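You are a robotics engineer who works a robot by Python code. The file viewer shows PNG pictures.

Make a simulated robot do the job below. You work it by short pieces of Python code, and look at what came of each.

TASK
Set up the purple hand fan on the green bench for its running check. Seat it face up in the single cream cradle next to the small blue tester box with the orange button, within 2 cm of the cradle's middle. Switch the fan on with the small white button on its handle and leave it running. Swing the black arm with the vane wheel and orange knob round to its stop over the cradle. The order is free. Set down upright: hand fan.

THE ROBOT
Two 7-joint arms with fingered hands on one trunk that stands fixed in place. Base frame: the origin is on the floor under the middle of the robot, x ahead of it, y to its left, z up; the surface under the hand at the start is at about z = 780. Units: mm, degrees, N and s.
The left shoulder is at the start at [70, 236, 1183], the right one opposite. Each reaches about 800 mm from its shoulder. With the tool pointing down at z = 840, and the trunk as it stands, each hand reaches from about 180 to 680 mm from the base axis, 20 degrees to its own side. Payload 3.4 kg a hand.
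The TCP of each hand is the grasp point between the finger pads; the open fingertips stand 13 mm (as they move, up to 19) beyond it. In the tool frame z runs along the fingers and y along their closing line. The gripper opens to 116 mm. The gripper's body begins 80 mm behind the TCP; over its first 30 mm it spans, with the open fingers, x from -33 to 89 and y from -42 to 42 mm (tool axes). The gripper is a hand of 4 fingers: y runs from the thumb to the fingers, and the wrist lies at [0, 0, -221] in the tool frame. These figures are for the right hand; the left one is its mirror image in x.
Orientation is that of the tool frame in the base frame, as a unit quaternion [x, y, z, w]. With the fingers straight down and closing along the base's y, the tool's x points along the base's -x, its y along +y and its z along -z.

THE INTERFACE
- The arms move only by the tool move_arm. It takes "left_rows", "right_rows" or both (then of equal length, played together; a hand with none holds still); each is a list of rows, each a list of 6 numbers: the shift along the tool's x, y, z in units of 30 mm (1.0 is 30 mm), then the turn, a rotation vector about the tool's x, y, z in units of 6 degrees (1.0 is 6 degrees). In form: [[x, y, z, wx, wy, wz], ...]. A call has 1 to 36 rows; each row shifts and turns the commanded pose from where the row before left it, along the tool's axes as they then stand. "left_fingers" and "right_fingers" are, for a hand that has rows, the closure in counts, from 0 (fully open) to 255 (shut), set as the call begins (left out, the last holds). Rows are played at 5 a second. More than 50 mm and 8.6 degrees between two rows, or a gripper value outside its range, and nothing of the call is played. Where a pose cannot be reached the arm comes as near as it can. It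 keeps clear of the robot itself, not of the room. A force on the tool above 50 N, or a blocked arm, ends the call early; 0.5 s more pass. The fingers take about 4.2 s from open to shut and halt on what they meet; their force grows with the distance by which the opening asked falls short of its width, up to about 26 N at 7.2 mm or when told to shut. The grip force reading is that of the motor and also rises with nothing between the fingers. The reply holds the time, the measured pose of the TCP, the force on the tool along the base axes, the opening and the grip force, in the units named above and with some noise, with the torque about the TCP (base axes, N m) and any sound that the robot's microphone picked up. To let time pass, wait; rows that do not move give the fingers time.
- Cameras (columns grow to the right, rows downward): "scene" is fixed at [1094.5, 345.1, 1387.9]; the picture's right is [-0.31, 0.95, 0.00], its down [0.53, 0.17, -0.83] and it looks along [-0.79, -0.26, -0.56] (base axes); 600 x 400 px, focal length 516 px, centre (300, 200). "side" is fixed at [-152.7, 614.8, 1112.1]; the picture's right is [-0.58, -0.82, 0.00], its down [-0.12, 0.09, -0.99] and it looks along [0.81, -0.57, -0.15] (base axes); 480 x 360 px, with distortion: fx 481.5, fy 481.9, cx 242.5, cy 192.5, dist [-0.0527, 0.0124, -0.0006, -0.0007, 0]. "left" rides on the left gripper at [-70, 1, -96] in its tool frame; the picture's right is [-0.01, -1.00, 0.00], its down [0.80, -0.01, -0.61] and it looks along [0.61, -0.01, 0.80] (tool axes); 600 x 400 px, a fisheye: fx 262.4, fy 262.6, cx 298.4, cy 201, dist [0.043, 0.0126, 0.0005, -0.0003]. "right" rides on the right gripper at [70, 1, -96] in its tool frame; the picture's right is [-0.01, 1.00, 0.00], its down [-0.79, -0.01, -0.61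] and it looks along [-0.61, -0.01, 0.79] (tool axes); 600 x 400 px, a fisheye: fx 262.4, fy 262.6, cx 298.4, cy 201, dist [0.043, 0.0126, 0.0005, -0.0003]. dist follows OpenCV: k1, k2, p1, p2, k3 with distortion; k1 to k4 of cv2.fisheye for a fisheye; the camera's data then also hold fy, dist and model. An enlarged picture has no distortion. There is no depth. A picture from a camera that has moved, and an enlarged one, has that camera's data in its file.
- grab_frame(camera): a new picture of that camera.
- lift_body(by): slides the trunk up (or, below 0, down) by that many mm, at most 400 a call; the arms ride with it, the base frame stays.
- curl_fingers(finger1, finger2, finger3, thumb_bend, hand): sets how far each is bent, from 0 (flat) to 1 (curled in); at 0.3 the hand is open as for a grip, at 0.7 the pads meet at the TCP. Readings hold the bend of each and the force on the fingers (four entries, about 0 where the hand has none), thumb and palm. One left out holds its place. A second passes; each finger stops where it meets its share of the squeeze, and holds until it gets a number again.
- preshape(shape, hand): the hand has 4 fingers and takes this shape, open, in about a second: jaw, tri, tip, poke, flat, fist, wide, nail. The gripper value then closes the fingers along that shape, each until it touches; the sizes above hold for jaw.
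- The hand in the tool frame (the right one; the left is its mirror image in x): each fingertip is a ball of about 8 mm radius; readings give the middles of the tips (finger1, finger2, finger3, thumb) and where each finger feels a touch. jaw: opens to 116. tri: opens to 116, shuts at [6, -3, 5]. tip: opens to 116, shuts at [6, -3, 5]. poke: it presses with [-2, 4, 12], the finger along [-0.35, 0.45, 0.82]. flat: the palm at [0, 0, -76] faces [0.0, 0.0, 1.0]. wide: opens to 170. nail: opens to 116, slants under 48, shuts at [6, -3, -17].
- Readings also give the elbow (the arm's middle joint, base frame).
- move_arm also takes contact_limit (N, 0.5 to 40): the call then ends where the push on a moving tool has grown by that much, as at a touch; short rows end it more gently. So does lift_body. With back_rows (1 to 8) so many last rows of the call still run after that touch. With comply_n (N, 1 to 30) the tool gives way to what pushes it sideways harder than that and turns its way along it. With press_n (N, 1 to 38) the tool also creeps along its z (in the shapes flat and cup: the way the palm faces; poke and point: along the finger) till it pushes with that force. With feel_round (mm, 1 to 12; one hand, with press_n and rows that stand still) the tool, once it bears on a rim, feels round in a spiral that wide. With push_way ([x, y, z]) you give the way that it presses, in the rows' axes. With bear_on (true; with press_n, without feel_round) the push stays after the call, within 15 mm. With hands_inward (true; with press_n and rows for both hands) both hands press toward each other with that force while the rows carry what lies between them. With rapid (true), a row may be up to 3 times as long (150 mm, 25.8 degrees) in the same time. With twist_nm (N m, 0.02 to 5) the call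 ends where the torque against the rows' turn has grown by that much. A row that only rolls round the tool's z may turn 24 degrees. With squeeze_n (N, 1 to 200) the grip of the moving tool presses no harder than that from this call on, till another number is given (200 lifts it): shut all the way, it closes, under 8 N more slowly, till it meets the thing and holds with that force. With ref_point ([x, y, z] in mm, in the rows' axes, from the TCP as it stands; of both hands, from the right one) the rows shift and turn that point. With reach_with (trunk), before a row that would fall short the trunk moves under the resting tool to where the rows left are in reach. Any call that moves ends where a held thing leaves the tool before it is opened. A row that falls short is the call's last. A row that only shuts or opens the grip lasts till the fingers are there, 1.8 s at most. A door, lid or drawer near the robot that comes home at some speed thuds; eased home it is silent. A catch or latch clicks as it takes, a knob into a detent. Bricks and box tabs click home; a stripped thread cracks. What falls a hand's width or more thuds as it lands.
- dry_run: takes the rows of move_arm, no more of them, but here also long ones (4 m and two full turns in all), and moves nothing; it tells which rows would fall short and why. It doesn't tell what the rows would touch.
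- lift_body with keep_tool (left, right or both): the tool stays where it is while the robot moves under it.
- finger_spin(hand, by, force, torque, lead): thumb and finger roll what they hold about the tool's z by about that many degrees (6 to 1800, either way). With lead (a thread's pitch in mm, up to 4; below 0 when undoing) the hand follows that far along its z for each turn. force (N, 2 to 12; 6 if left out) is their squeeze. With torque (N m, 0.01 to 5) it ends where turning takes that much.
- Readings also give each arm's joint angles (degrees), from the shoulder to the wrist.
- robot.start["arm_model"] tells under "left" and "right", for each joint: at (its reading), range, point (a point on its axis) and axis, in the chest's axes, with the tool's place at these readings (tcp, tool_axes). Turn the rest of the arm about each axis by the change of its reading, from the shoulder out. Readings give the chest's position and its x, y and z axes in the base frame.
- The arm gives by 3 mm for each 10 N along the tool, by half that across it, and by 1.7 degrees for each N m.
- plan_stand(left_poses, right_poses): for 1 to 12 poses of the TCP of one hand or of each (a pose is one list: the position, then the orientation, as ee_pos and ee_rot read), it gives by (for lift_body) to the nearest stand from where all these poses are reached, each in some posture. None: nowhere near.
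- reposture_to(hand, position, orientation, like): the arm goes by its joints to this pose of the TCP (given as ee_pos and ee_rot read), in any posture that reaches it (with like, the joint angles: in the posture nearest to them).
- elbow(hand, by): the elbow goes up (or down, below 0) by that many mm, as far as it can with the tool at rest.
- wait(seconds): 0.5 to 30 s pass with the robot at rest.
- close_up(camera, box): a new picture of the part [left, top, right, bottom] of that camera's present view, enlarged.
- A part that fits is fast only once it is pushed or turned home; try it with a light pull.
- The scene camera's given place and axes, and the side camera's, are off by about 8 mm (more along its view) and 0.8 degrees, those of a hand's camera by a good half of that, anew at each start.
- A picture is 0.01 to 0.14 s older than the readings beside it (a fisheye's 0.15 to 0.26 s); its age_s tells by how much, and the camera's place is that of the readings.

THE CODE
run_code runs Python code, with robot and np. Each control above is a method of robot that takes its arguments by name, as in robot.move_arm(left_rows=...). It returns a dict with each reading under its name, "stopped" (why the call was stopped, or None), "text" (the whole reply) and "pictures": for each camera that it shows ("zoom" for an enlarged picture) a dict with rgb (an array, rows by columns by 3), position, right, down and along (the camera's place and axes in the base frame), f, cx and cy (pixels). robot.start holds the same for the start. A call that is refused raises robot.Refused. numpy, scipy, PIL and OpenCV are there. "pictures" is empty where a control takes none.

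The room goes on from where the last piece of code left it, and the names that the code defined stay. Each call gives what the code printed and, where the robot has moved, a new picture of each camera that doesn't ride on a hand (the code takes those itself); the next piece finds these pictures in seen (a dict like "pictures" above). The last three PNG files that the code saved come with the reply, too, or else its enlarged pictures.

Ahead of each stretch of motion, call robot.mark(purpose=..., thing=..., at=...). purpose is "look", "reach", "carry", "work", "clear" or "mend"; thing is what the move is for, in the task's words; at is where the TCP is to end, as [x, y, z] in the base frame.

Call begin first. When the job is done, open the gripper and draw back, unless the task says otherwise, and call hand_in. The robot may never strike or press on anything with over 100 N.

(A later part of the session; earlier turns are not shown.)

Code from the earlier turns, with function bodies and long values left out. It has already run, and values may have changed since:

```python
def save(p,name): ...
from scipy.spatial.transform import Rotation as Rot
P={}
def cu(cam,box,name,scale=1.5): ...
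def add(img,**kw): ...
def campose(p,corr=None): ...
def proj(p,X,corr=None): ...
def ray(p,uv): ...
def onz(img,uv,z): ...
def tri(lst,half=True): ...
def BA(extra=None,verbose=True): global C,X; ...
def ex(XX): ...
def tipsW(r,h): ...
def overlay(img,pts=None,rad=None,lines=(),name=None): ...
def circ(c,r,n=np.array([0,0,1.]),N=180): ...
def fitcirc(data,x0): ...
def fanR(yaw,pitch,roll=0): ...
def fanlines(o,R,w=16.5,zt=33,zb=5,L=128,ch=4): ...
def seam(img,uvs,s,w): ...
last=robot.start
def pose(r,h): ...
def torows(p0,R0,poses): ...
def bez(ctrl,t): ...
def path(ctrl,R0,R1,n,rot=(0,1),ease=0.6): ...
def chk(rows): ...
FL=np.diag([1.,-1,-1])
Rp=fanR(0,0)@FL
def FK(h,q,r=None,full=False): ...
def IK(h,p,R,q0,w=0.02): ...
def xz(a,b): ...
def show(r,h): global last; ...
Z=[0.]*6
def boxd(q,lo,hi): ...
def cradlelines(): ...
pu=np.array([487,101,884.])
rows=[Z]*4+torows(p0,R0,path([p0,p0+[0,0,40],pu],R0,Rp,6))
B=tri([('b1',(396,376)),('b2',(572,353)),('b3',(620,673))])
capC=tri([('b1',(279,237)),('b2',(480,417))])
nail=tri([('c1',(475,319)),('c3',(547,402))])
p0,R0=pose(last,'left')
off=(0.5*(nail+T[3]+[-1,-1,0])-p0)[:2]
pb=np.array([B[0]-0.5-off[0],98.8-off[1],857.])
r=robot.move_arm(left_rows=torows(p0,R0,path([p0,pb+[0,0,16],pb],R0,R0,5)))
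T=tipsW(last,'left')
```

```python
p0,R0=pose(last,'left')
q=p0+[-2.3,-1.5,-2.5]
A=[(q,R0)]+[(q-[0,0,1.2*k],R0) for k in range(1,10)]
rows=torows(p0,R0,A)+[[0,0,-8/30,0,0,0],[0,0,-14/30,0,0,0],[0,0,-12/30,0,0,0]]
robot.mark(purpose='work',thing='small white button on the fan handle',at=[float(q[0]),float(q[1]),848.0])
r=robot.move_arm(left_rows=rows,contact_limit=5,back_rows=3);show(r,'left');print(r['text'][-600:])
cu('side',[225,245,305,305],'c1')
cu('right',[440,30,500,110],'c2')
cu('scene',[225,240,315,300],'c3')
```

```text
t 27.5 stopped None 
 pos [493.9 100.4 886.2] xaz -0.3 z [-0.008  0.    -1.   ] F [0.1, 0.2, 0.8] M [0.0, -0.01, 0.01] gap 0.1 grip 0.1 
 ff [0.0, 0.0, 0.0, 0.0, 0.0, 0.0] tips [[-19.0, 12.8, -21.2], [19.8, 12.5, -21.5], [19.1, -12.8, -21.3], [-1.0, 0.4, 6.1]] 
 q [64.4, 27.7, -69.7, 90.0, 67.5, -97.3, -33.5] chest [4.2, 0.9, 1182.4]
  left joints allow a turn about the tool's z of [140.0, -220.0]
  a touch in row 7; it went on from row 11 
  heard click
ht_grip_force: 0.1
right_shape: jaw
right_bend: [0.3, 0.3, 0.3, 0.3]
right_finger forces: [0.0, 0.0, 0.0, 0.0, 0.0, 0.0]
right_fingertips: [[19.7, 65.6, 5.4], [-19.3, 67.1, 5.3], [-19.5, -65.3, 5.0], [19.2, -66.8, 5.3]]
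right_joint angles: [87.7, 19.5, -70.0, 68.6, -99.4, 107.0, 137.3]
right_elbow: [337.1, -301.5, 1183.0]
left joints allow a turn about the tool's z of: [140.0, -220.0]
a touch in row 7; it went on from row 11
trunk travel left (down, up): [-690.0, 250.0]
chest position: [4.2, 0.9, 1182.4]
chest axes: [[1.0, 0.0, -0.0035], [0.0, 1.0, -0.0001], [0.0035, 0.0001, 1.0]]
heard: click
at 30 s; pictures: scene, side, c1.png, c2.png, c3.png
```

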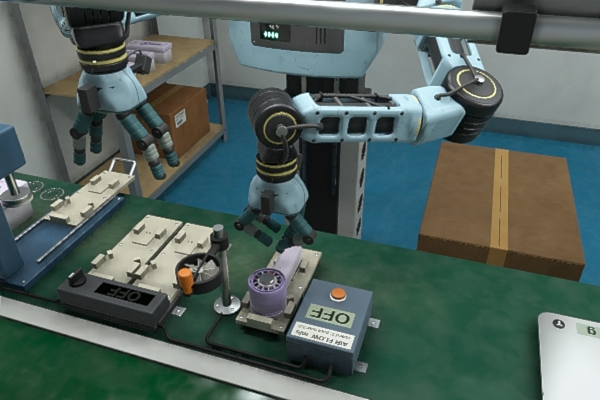

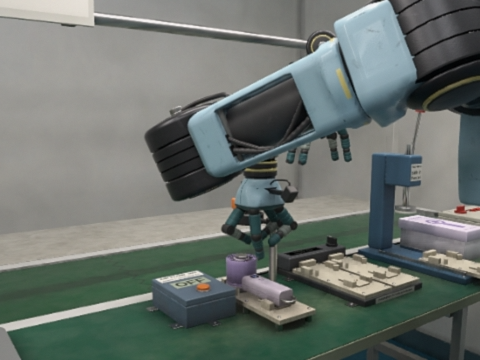

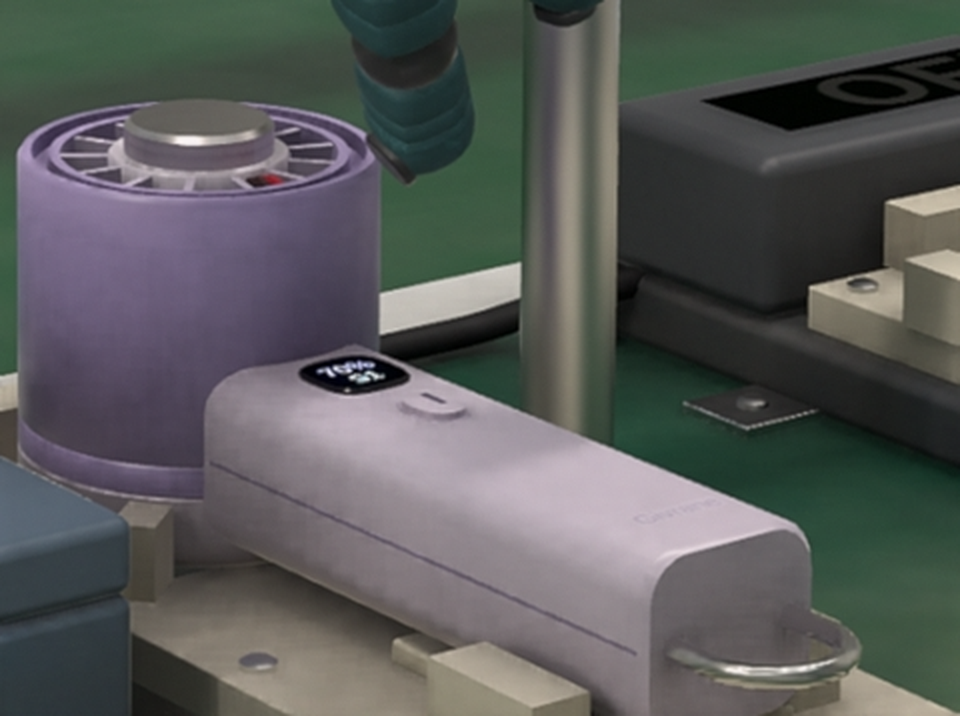

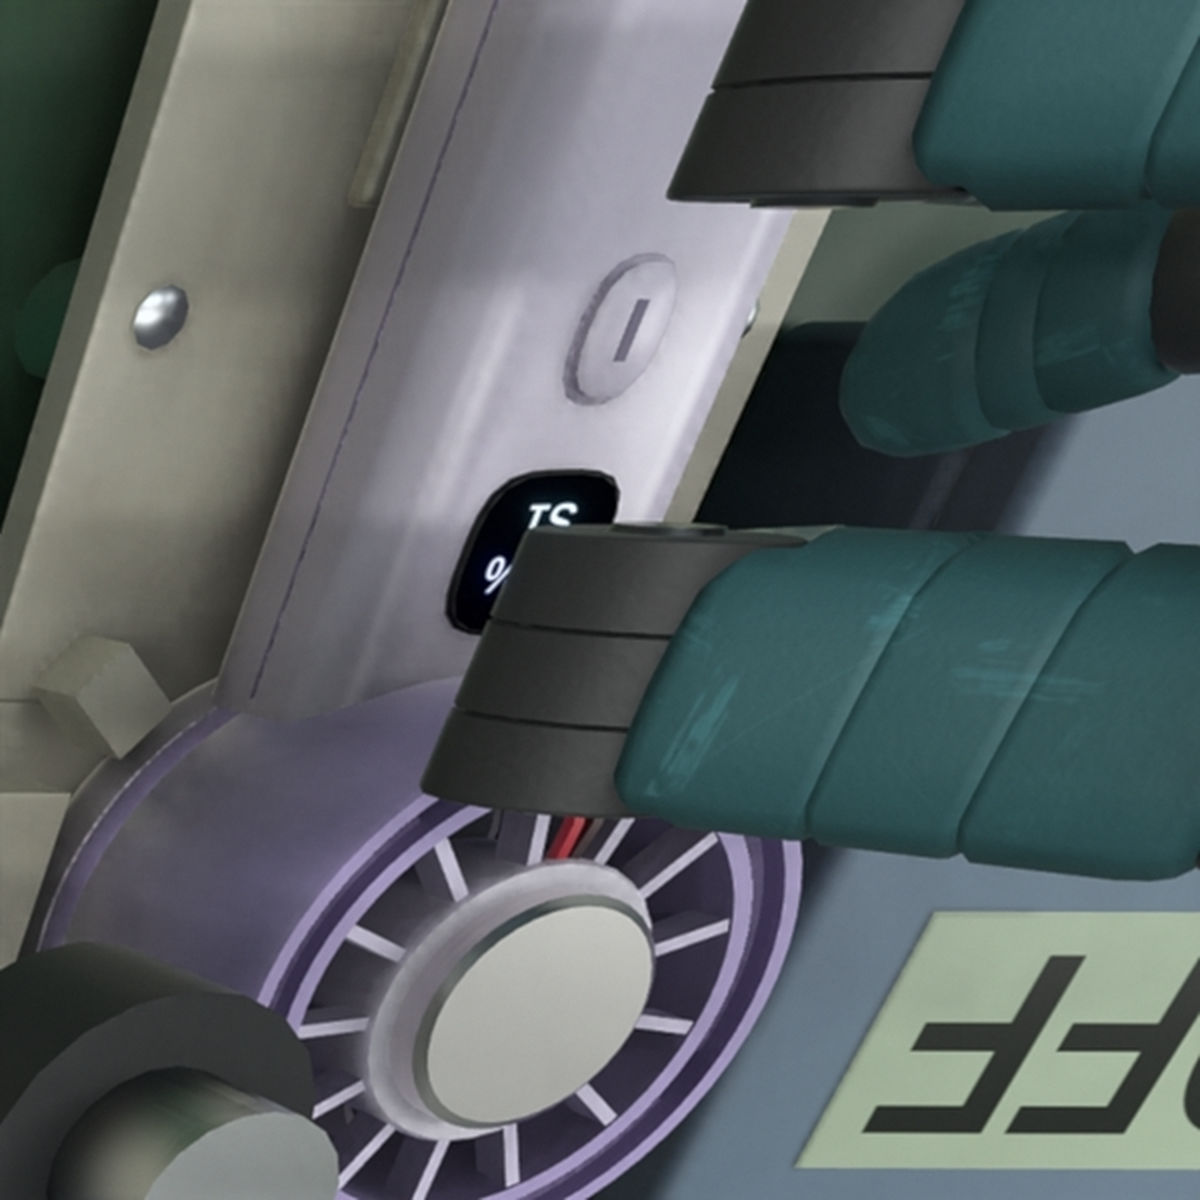

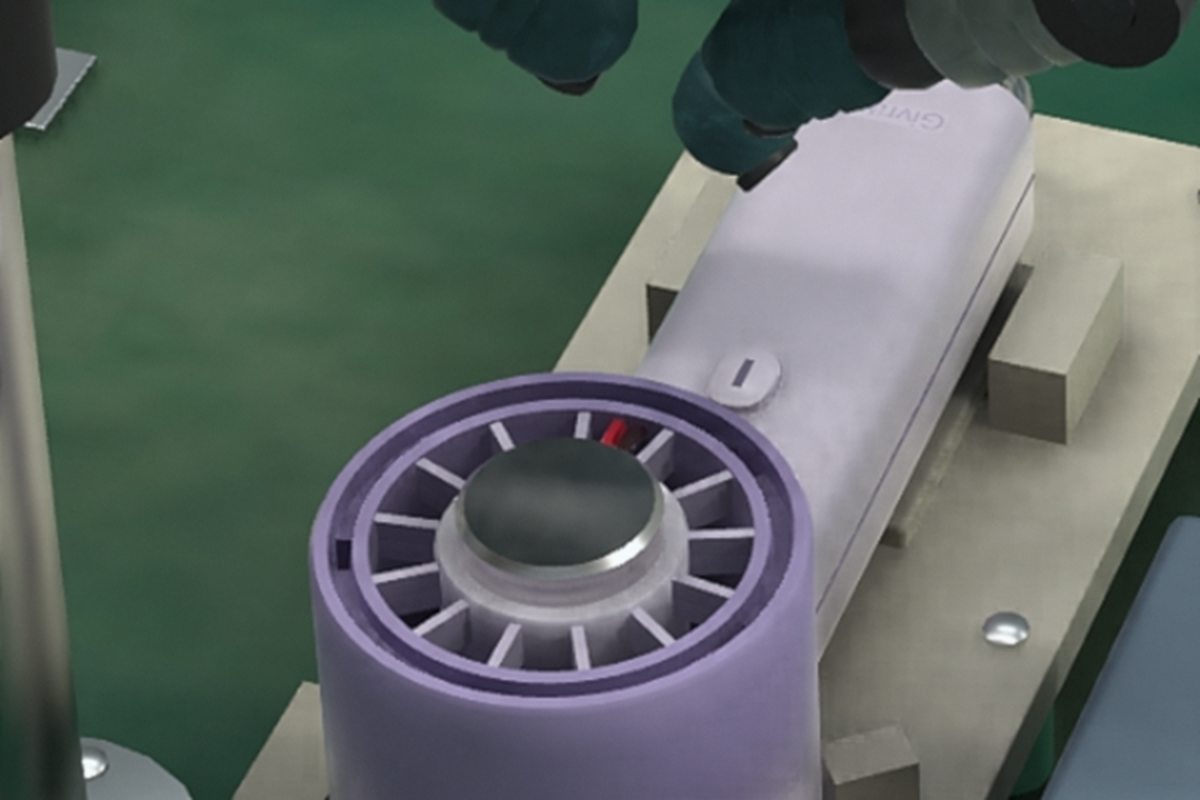

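```python
K=X['knob'].copy();PO=X['post'].copy()
def atdist(img,uv,xy):
    o,d=ray(P[img],np.array(uv)/2);s=((np.array(xy)-o[:2])@d[:2])/(d[:2]@d[:2]);return o+s*d
print('knob',K,'L/R',atdist('sd3',(217,190),K[:2]).round(1),atdist('sd3',(299,190),K[:2]).round(1),'low',atdist('sd3',(258,226),K[:2]).round(1))
x,f=fitcirc([('sc3',[(296,425),(340,350),(430,299),(520,286),(620,320),(661,392),(620,465),(520,513),(450,523)]),('sd3',[(223,278),(300,254),(380,251),(470,256),(537,278),(470,301),(380,306),(290,302)])],[624,30,926,33,0,0]);print('ring',x.round(2),f.round(1))
ring0=x.copy()
print('post',PO,'collar',atdist('sd3',(631,335),PO[:2]).round(1),'foot',onz('sc1',(137,557),786).round(1))
rad=np.linalg.norm((K-PO)[:2]);a0=np.degrees(np.arctan2(*(K-PO)[[1,0]]));print(rad,a0)
p0,R0=pose(last,'left')
def rotz(a): return Rot.from_euler('z',a,degrees=True).as_matrix()
def arc(p,R,angs): return [(PO+rotz(a)@(p-PO),rotz(a)@R) for a in angs]
for az,tl in[(-8,25),(-8,30),(0,28)]:
    Rk=fanR(az,tl)@FL;pk=np.array([K[0],K[1],944.])-Rk@np.array([-6,-3,5.])
    pk1=pk-Rk[:,2]*38
    A=path([p0,p0+[0,5,90],pk1+[-70,25,30],pk1],R0,Rk,13)+[(pk,Rk)]+arc(pk,Rk,np.arange(7,92,7))
    print(az,tl,IK('left',pk,Rk,np.array(last['left_joint angles']))[0].round(0),robot.dry_run(left_rows=torows(p0,R0,A))['text'])
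```

```text
knob [663.87913531  33.54668093 953.97883892] L/R [668.8  40.7 941.6] [658.7  26.3 941.7] low [663.8  33.5 933.8]
ring [624.57  30.27 928.18  32.59   0.    -0.  ] [1.1 3.  0.4 1.2 3.1 1.5 2.1 1.2 0.9 0.5 0.1 0.4 0.6 2.7 1.4 1.2 0.3]
post [549.62227733  23.84007231 943.05917975] collar [549.6  23.8 927.7] foot [550.7  24.5 786. ]
114.66842567044061 4.8558618950413
-8 25 [ 78.   6. -73.  54.  56. -75. -52.] every row is in reach
left fingertips at the last pose, as now bent (base frame): [[549.0, 114.0, 961.0], [553.0, 148.0, 977.0], [527.0, 151.0, 977.0], [539.0, 143.0, 944.0]]
-8 30 [ 76.  10. -74.  63.  51. -73. -46.] every row is in reach
left fingertips at the last pose, as now bent (base frame): [[549.0, 113.0, 959.0], [553.0, 145.0, 978.0], [527.0, 148.0, 978.0], [540.0, 143.0, 945.0]]
0 28 [ 78.   6. -75.  57.  51. -76. -40.] every row is in reach
left fingertips at the last pose, as now bent (base frame): [[553.0, 115.0, 960.0], [552.0, 148.0, 978.0], [526.0, 147.0, 978.0], [539.0, 143.0, 945.0]]
at 33 s; pictures: scene, side
```

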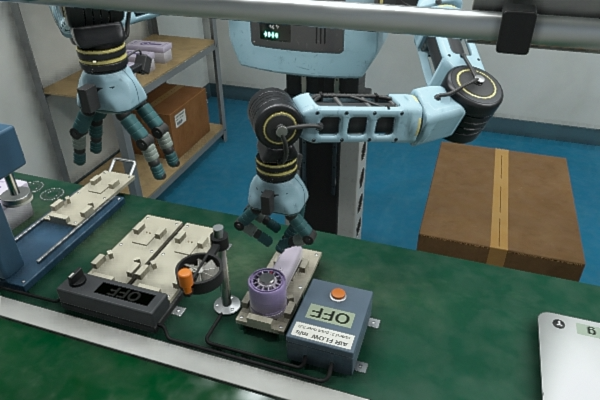

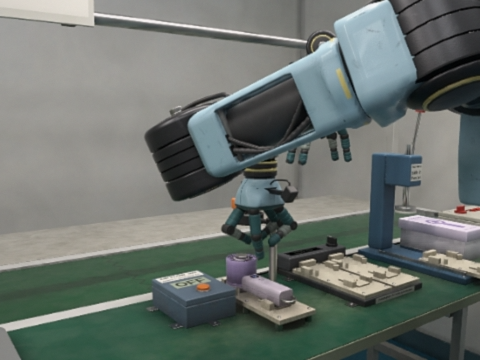

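```python
Rk=fanR(-8,25)@FL;pk=np.array([K[0],K[1],945.])-Rk@np.array([-6,-3,5.])
pk1=pk+[-8,1,36]
def mkpath(p0,R0): return path([p0,p0+[-5,12,110],pk1+[-60,25,35],pk1],R0,Rk,14,rot=(0.2,0.9),ease=0.7)
A=mkpath(p0,R0);chk(torows(p0,R0,A))
def cyld(q,c,r,z0,z1):
    return np.hypot(np.maximum(0,np.linalg.norm(q[:,:2]-c[:2],axis=1)-r),np.maximum(0,np.maximum(z0-q[:,2],q[:,2]-z1))).min()
hp=np.array([[x,y*w,z] for x in(-19,19) for y in(-1,1) for w,z in((66,5),(30,5),(62,-18),(58,-40),(30,-78))]+[[-75,0,-90],[-85,0,-96]],float)
pr,Rr=pose(last,'right');hr=pr+(hp*[-1,1,1])@Rr.T
for p,R in A+[(pk,Rk)]:
    w=p+hp@R.T
    print(p.round(0),'post',round(cyld(w,PO,16,780,943)-11),'ring',round(cyld(w,ring0,33,905,928)-11),'knob',round(cyld(w,K,9,915,954)-11),'right',round(np.linalg.norm(w[:,None]-hr[None],axis=2).min()-24))
```

```text
14 rows, max mm 24.2 deg 3.6
[494. 101. 894.] post 12 ring 68 knob 131 right 109
[494. 102. 907.] post 12 ring 68 knob 131 right 104
[497. 102. 923.] post 9 ring 65 knob 128 right 92
[503. 100. 942.] post 3 ring 60 knob 123 right 78
[514.  96. 960.] post 3 ring 56 knob 113 right 64
[529.  90. 977.] post 20 ring 55 knob 101 right 51
[548.  82. 989.] post 29 ring 56 knob 86 right 43
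[568.  72. 998.] post 35 ring 59 knob 71 right 30
[ 589.   62. 1002.] post 38 ring 56 knob 58 right 22
[ 609.   53. 1002.] post 43 ring 52 knob 49 right 18
[ 627.   45. 1000.] post 51 ring 49 knob 42 right 11
[641.  39. 996.] post 59 ring 44 knob 37 right 13
[652.  34. 992.] post 67 ring 40 knob 28 right 19
[659.  31. 988.] post 72 ring 37 knob 22 right 25
[667.  30. 952.] post 49 ring 1 knob 9 right 40
at 33 s; pictures: none, as the robot has not moved
```

```python
Rk=fanR(-10,25)@FL;pk=np.array([K[0],K[1],945.])-Rk@np.array([-6,-3,5.])
pk1=pk+[-4,2,28]
def mkpath(p0,R0): return path([p0,p0+[0,45,95],pk1+[-35,80,35],pk1],R0,Rk,15,rot=(0.2,0.9),ease=0.7)
A=mkpath(p0,R0);chk(torows(p0,R0,A))
cl=np.array([[cyld(p+hp@R.T,PO,16,780,943)-11,cyld(p+hp@R.T,ring0,33,905,928)-11,cyld(p+hp@R.T,K,9,915,954)-11,np.linalg.norm((p+hp@R.T)[:,None]-hr[None],axis=2).min()-24] for p,R in A]);print(cl.min(0).round(0))
dr=robot.dry_run(left_rows=torows(p0,R0,A+[(pk,Rk)]))['text'];print(dr)
if cl.min()>10 and dr.startswith('every'):
    robot.mark(purpose='reach',thing='orange knob of the black arm with the vane wheel',at=pk.tolist())
    r=robot.preshape(shape='tri',hand='left');show(r,'left')
    p0,R0=pose(last,'left')
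    r=robot.move_arm(left_rows=torows(p0,R0,mkpath(p0,R0)),left_fingers=165);show(r,'left')
    T=tipsW(r,'left');print(T.round(1))
    cu('side',[190,160,302,244],'c1');overlay('c1',T,8)
    cu('scene',[110,200,275,310],'c2');overlay('c2',T,8)
    cu('left',[190,60,410,300],'c3');overlay('c3',[K,PO])
```

```text
15 rows, max mm 23.7 deg 3.5
[ 6. 29. 16. 30.]
every row is in reach
left fingertips at the last pose, as now bent (base frame): [[638.0, 23.0, 962.0], [672.0, 17.0, 978.0], [676.0, 42.0, 978.0], [667.0, 31.0, 945.0]]
at 36 s; pictures: scene, side
```

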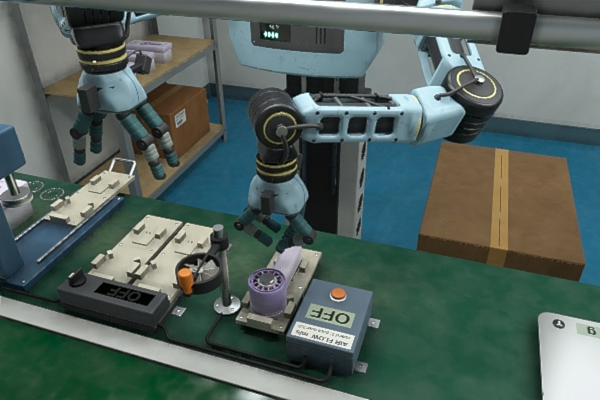

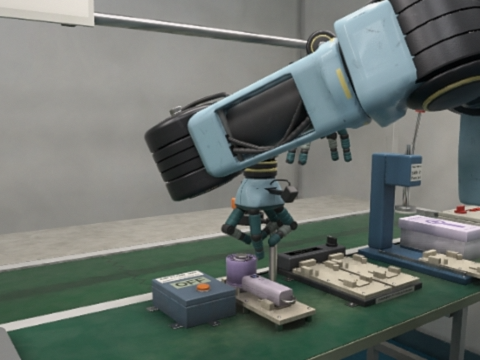

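```python
def mkpath(p0,R0): return path([p0,p0+[-14,55,110],pk1+[-40,80,32],pk1],R0,Rk,15,rot=(0.25,0.9),ease=0.7)
A=mkpath(p0,R0);chk(torows(p0,R0,A))
cl=np.array([[cyld(p+hp@R.T,PO,16,780,943)-11,cyld(p+hp@R.T,ring0,33,905,928)-11,cyld(p+hp@R.T,K,9,915,954)-11,np.linalg.norm((p+hp@R.T)[:,None]-hr[None],axis=2).min()-24] for p,R in A]);print(cl.min(0).round(0))
dr=robot.dry_run(left_rows=torows(p0,R0,A+[(pk,Rk)]))['text'];print(dr)
if cl.min()>10 and dr.startswith('every'):
    robot.mark(purpose='reach',thing='orange knob of the black arm with the vane wheel',at=pk.tolist())
    r=robot.preshape(shape='tri',hand='left');show(r,'left')
    p0,R0=pose(last,'left')
    r=robot.move_arm(left_rows=torows(p0,R0,mkpath(p0,R0)),left_fingers=165);show(r,'left')
    T=tipsW(r,'left');print(T.round(1))
    cu('side',[190,160,302,244],'c1');overlay('c1',T,8)
    cu('scene',[110,200,275,310],'c2');overlay('c2',T,8)
    cu('left',[190,60,410,300],'c3');overlay('c3',[K,PO])
```

```text
15 rows, max mm 24.7 deg 3.8
[13. 29. 16. 30.]
every row is in reach
left fingertips at the last pose, as now bent (base frame): [[638.0, 23.0, 962.0], [671.0, 17.0, 978.0], [676.0, 42.0, 978.0], [667.0, 31.0, 945.0]]
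t 38.9 stopped None 
 pos [494.  100.3 886.3] xaz -0.3 z [-0.008  0.    -1.   ] F [0.4, 0.1, 0.3] M [-0.04, 0.01, 0.02] gap 114.3 grip 0.0 
 ff [0.0, 0.0, 0.0, 0.0, 0.1, 0.0] tips [[-19.2, 62.8, 5.1], [19.0, 63.3, 5.0], [18.6, -64.2, 4.3], [-17.5, -63.7, 6.0]] 
 q [64.4, 27.7, -69.7, 90.0, 67.5, -97.3, -33.5] chest [4.2, 0.9, 1182.4]
t 42.6 stopped None 
 pos [663.   32.9 980.7] xaz -10.0 z [ 0.42  -0.068 -0.905] F [0.1, -0.5, -0.2] M [-0.02, 0.02, 0.0] gap 40.3 grip 0.0 
 ff [0.0, 0.0, 0.1, 0.1, 0.0, 0.0] tips [[-18.9, 28.2, 5.1], [19.2, 27.8, 3.8], [19.3, -28.3, 5.6], [-17.8, -27.9, 4.9]] 
 q [78.1, 8.5, -68.5, 59.6, 54.2, -80.3, -53.0] chest [4.2, -1.1, 1183.2]
  left joints allow a turn about the tool's z of [120.0, -250.0]
[[643.5   7.7 967.9]
 [677.    2.2 985.3]
 [687.4  57.4 984. ]
 [653.9  62.8 968.9]]
at 46 s; pictures: scene, side, c1.png, c2.png, c3.png
```

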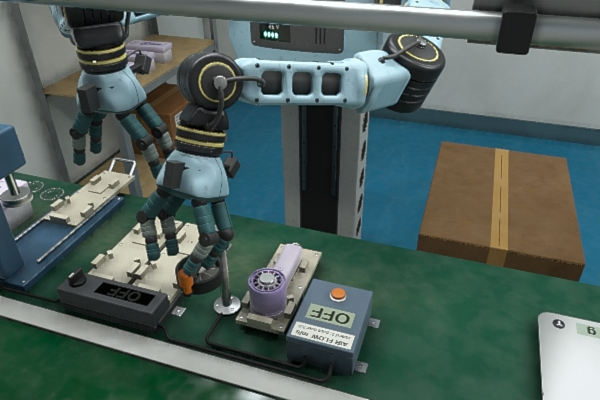

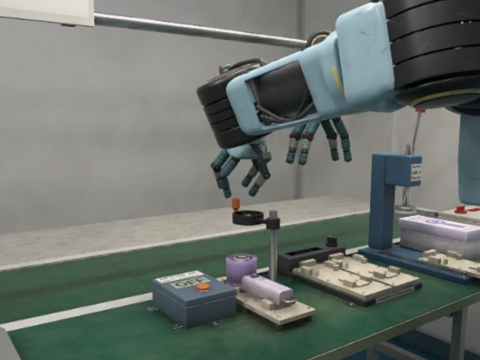

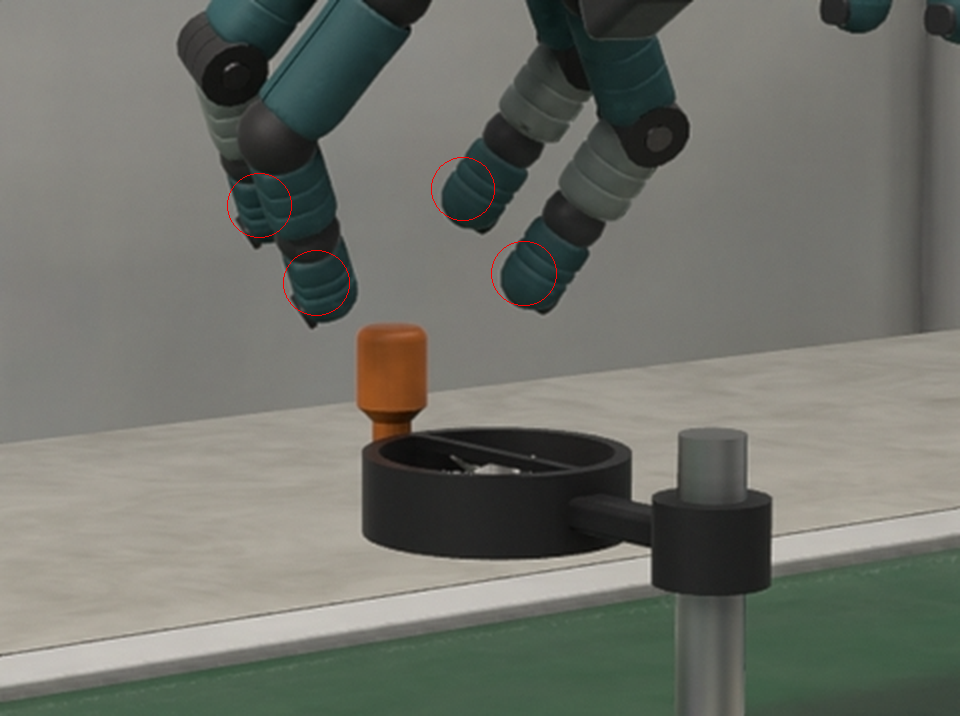

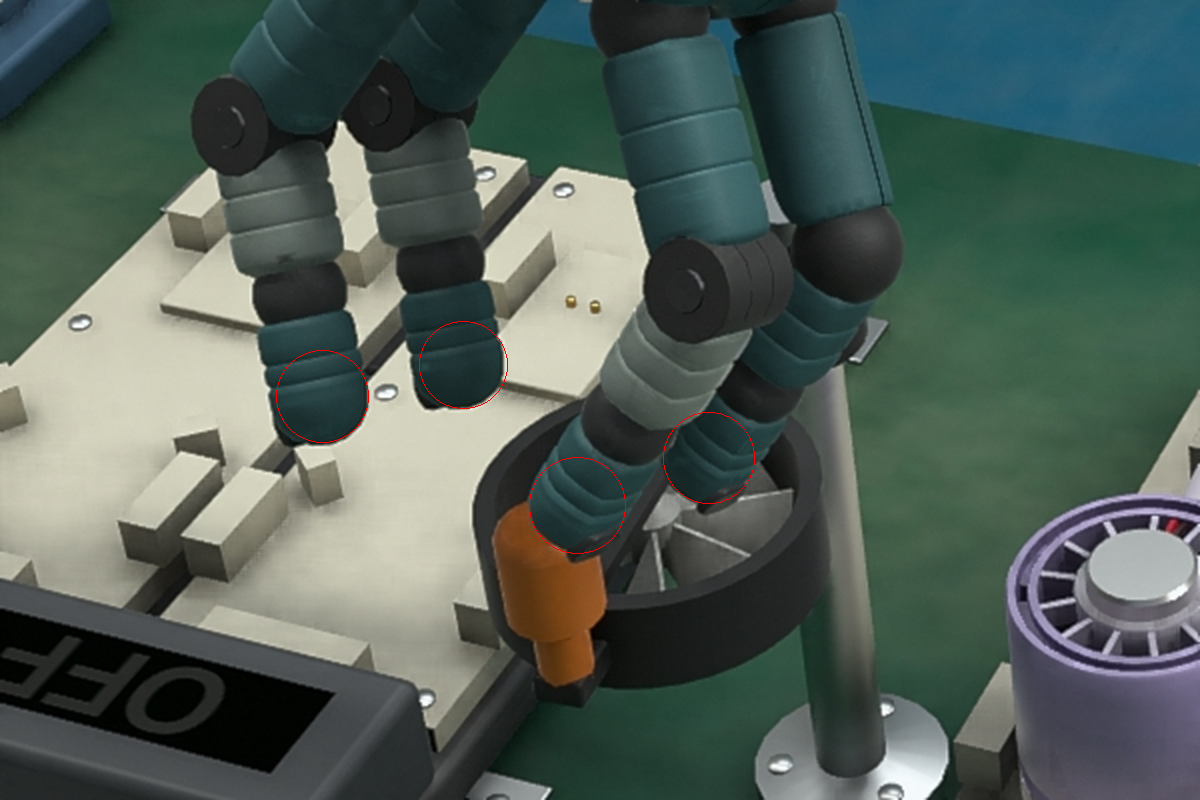

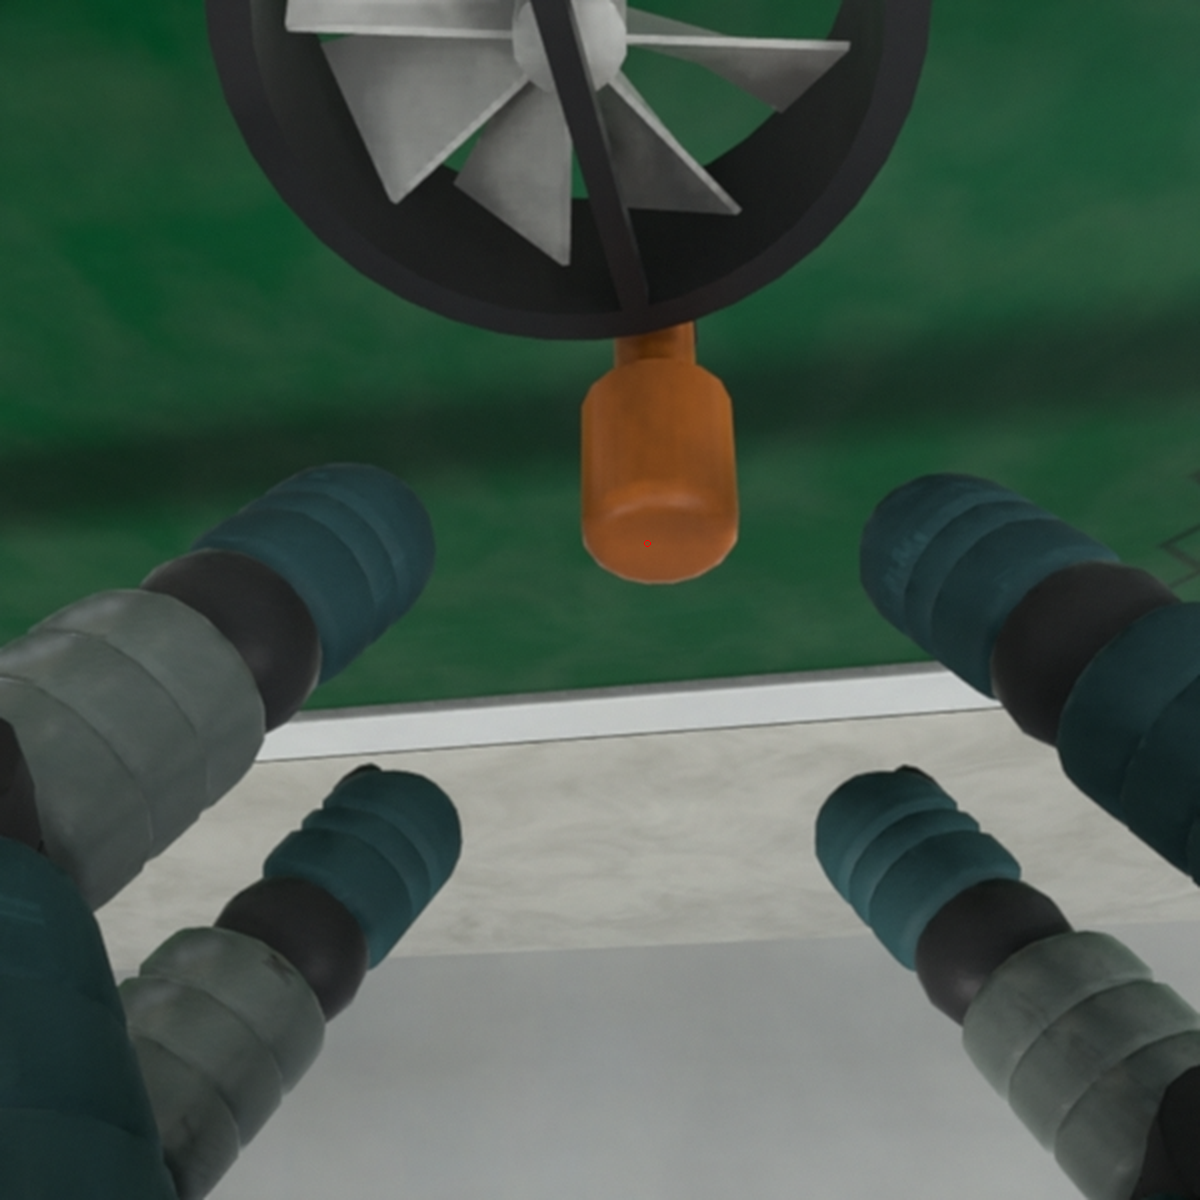

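```python
p0,R0=pose(last,'left')
gp=np.array([-18.6,0,4.5])
Kg=np.array([K[0],K[1]+0.5,945.])
pk=Kg-Rk@gp
A=path([p0,pk+[-3,0,18],pk],R0,Rk,5)
dr=robot.dry_run(left_rows=torows(p0,R0,A+arc(pk,Rk,np.arange(7,92,7))))['text'];print(pk,dr)
if dr.startswith('every'):
    robot.mark(purpose='reach',thing='orange knob of the black arm with the vane wheel',at=pk.tolist())
    r=robot.move_arm(left_rows=torows(p0,R0,A),left_fingers=185);show(r,'left')
    T=tipsW(r,'left');print(T.round(1),(T[0]+T[3])/2)
    cu('side',[190,160,302,244],'c1');overlay('c1',T,8)
    cu('scene',[110,210,275,320],'c2');overlay('c2',T,8)
    cu('left',[190,60,410,300],'c3');overlay('c3',[K,PO])
```

```text
[678.60746967  31.4496782  956.93908471] every row is in reach
left fingertips at the last pose, as now bent (base frame): [[563.0, 133.0, 942.0], [568.0, 167.0, 959.0], [513.0, 176.0, 958.0], [508.0, 143.0, 942.0]]
t 49.4 stopped None 
 pos [677.8  30.7 954.8] xaz -10.0 z [ 0.42  -0.068 -0.905] F [-0.9, 0.1, -0.2] M [-0.02, -0.03, 0.03] gap 32.3 grip 0.1 
 ff [0.1, 0.0, 0.0, 0.1, 0.0, 0.0] tips [[-18.9, 23.5, 4.9], [19.5, 24.1, 4.8], [18.7, -24.2, 4.5], [-18.6, -23.3, 3.3]] 
 q [77.0, 4.9, -69.1, 51.5, 53.4, -75.7, -56.1] chest [4.2, -1.0, 1183.2]
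  left joints allow a turn about the tool's z of [120.0, -250.0]
[[659.   10.2 942.2]
 [693.1   3.6 958.6]
 [700.5  51.3 958.8]
 [666.6  56.3 944. ]] [662.78501354  33.25823286 943.1214673 ]
at 53 s; pictures: scene, side, c1.png, c2.png, c3.png
```

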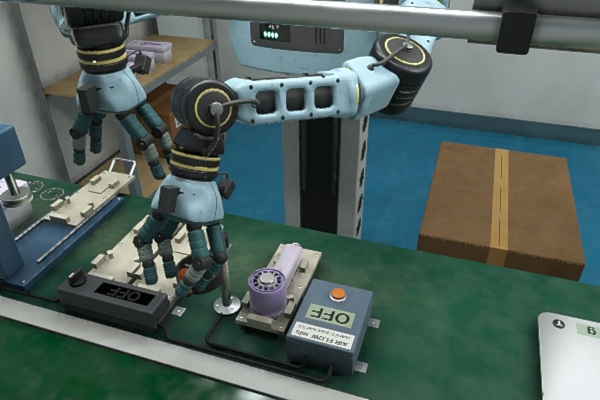

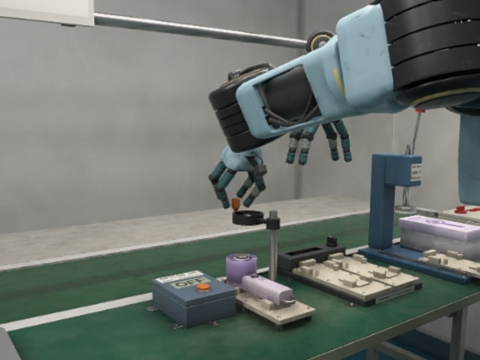

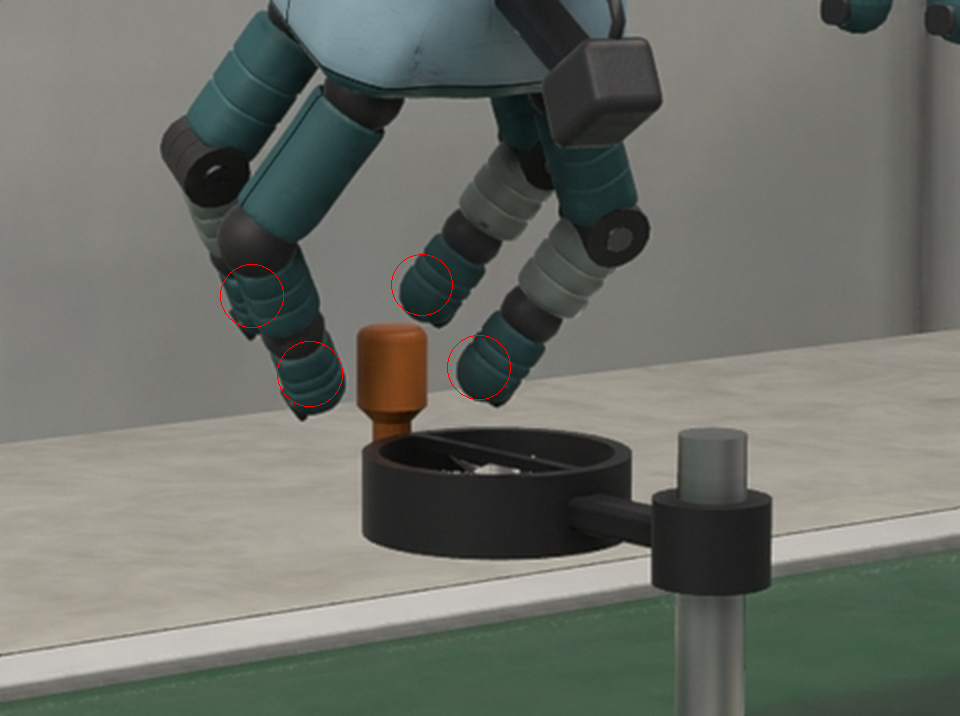

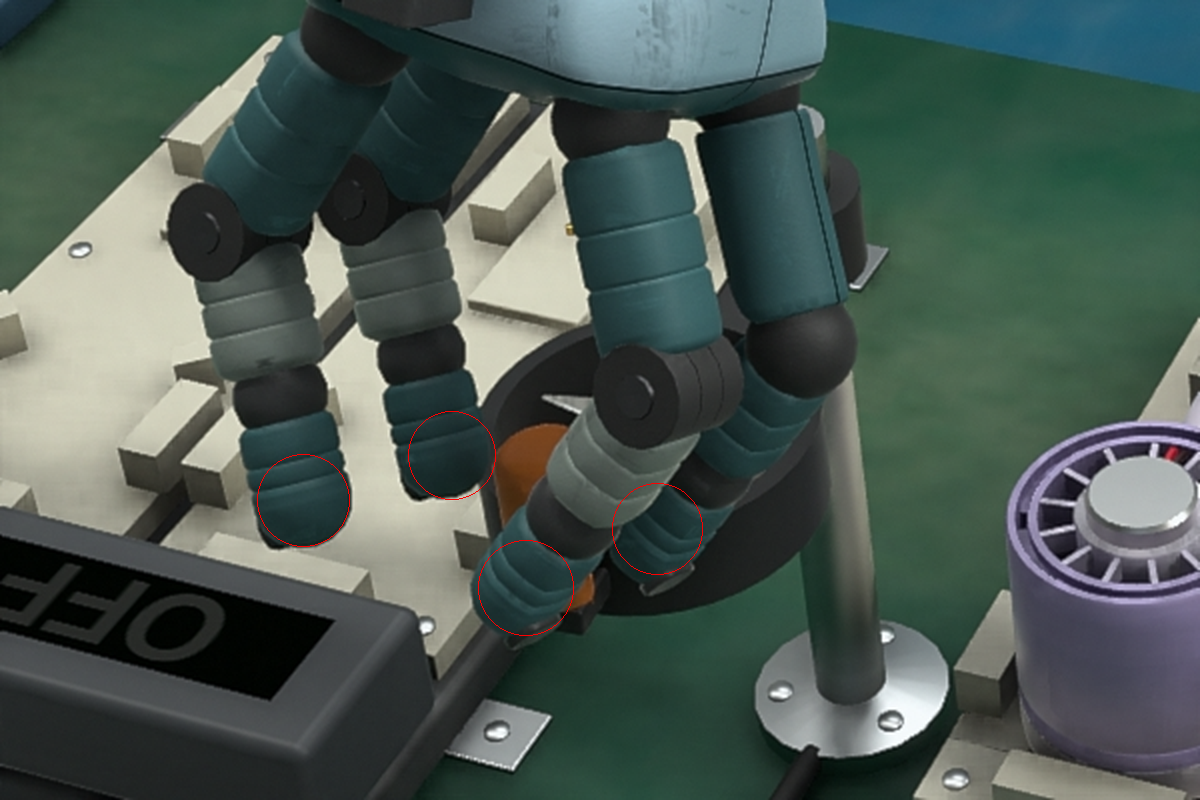

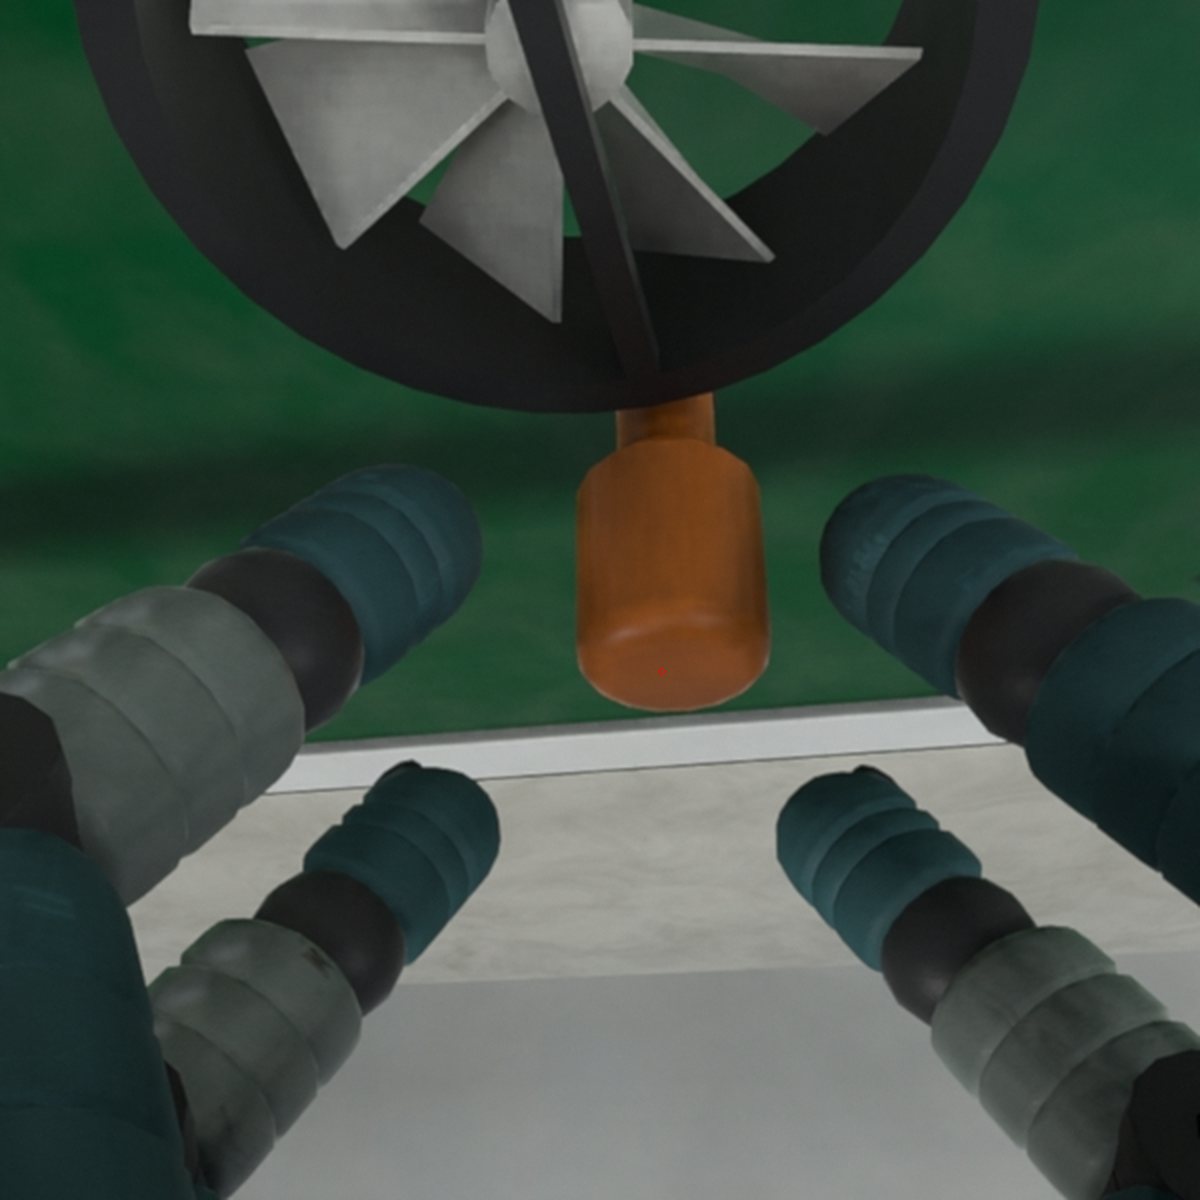

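```python
p0,R0=pose(last,'left')
robot.mark(purpose='reach',thing='orange knob of the black arm with the vane wheel',at=(p0+[1.4,1.2,0.8]).tolist())
r=robot.move_arm(left_rows=torows(p0,R0,[(p0+[1.4,1.2,0.8],R0)])+[Z]*5,left_fingers=255,squeeze_n=12);show(r,'left')
T=tipsW(r,'left');print(T.round(1),(T[0]+T[3])/2)
cu('side',[190,160,302,244],'c1')
cu('right',[370,100,500,240],'c2')
cu('left',[190,60,410,300],'c3')
```

```text
t 55.5 stopped None 
 pos [678.1  32.1 955.3] xaz -10.0 z [ 0.421 -0.068 -0.904] F [-0.8, -1.3, -1.0] M [0.02, -0.02, 0.04] gap 11.2 grip 11.9 
 ff [9.9, 0.1, 0.0, 0.0, 10.2, 0.1] tips [[-19.0, 13.6, 4.2], [18.6, 4.1, 3.7], [18.5, -7.1, 3.8], [-17.9, -14.6, 4.7]] 
 q [77.1, 5.0, -68.9, 51.4, 53.4, -75.7, -56.3] chest [4.6, -0.9, 1183.2]
  left_mean force [0.0, -0.17, 0.17]
  left_touch [[-17.7, 8.4, 4.3], None, None, [-17.7, -9.8, 4.0]]
  right_mean force [-0.13, 0.15, -0.01]
  left joints allow a turn about the tool's z of [120.0, -250.0]
[[660.6  21.4 943.3]
 [695.5  24.9 959.9]
 [697.4  35.9 959.8]
 [666.6  49.  943.5]] [663.62456113  35.17638142 943.40661751]
at 58 s; pictures: scene, side, c1.png, c2.png, c3.png
```

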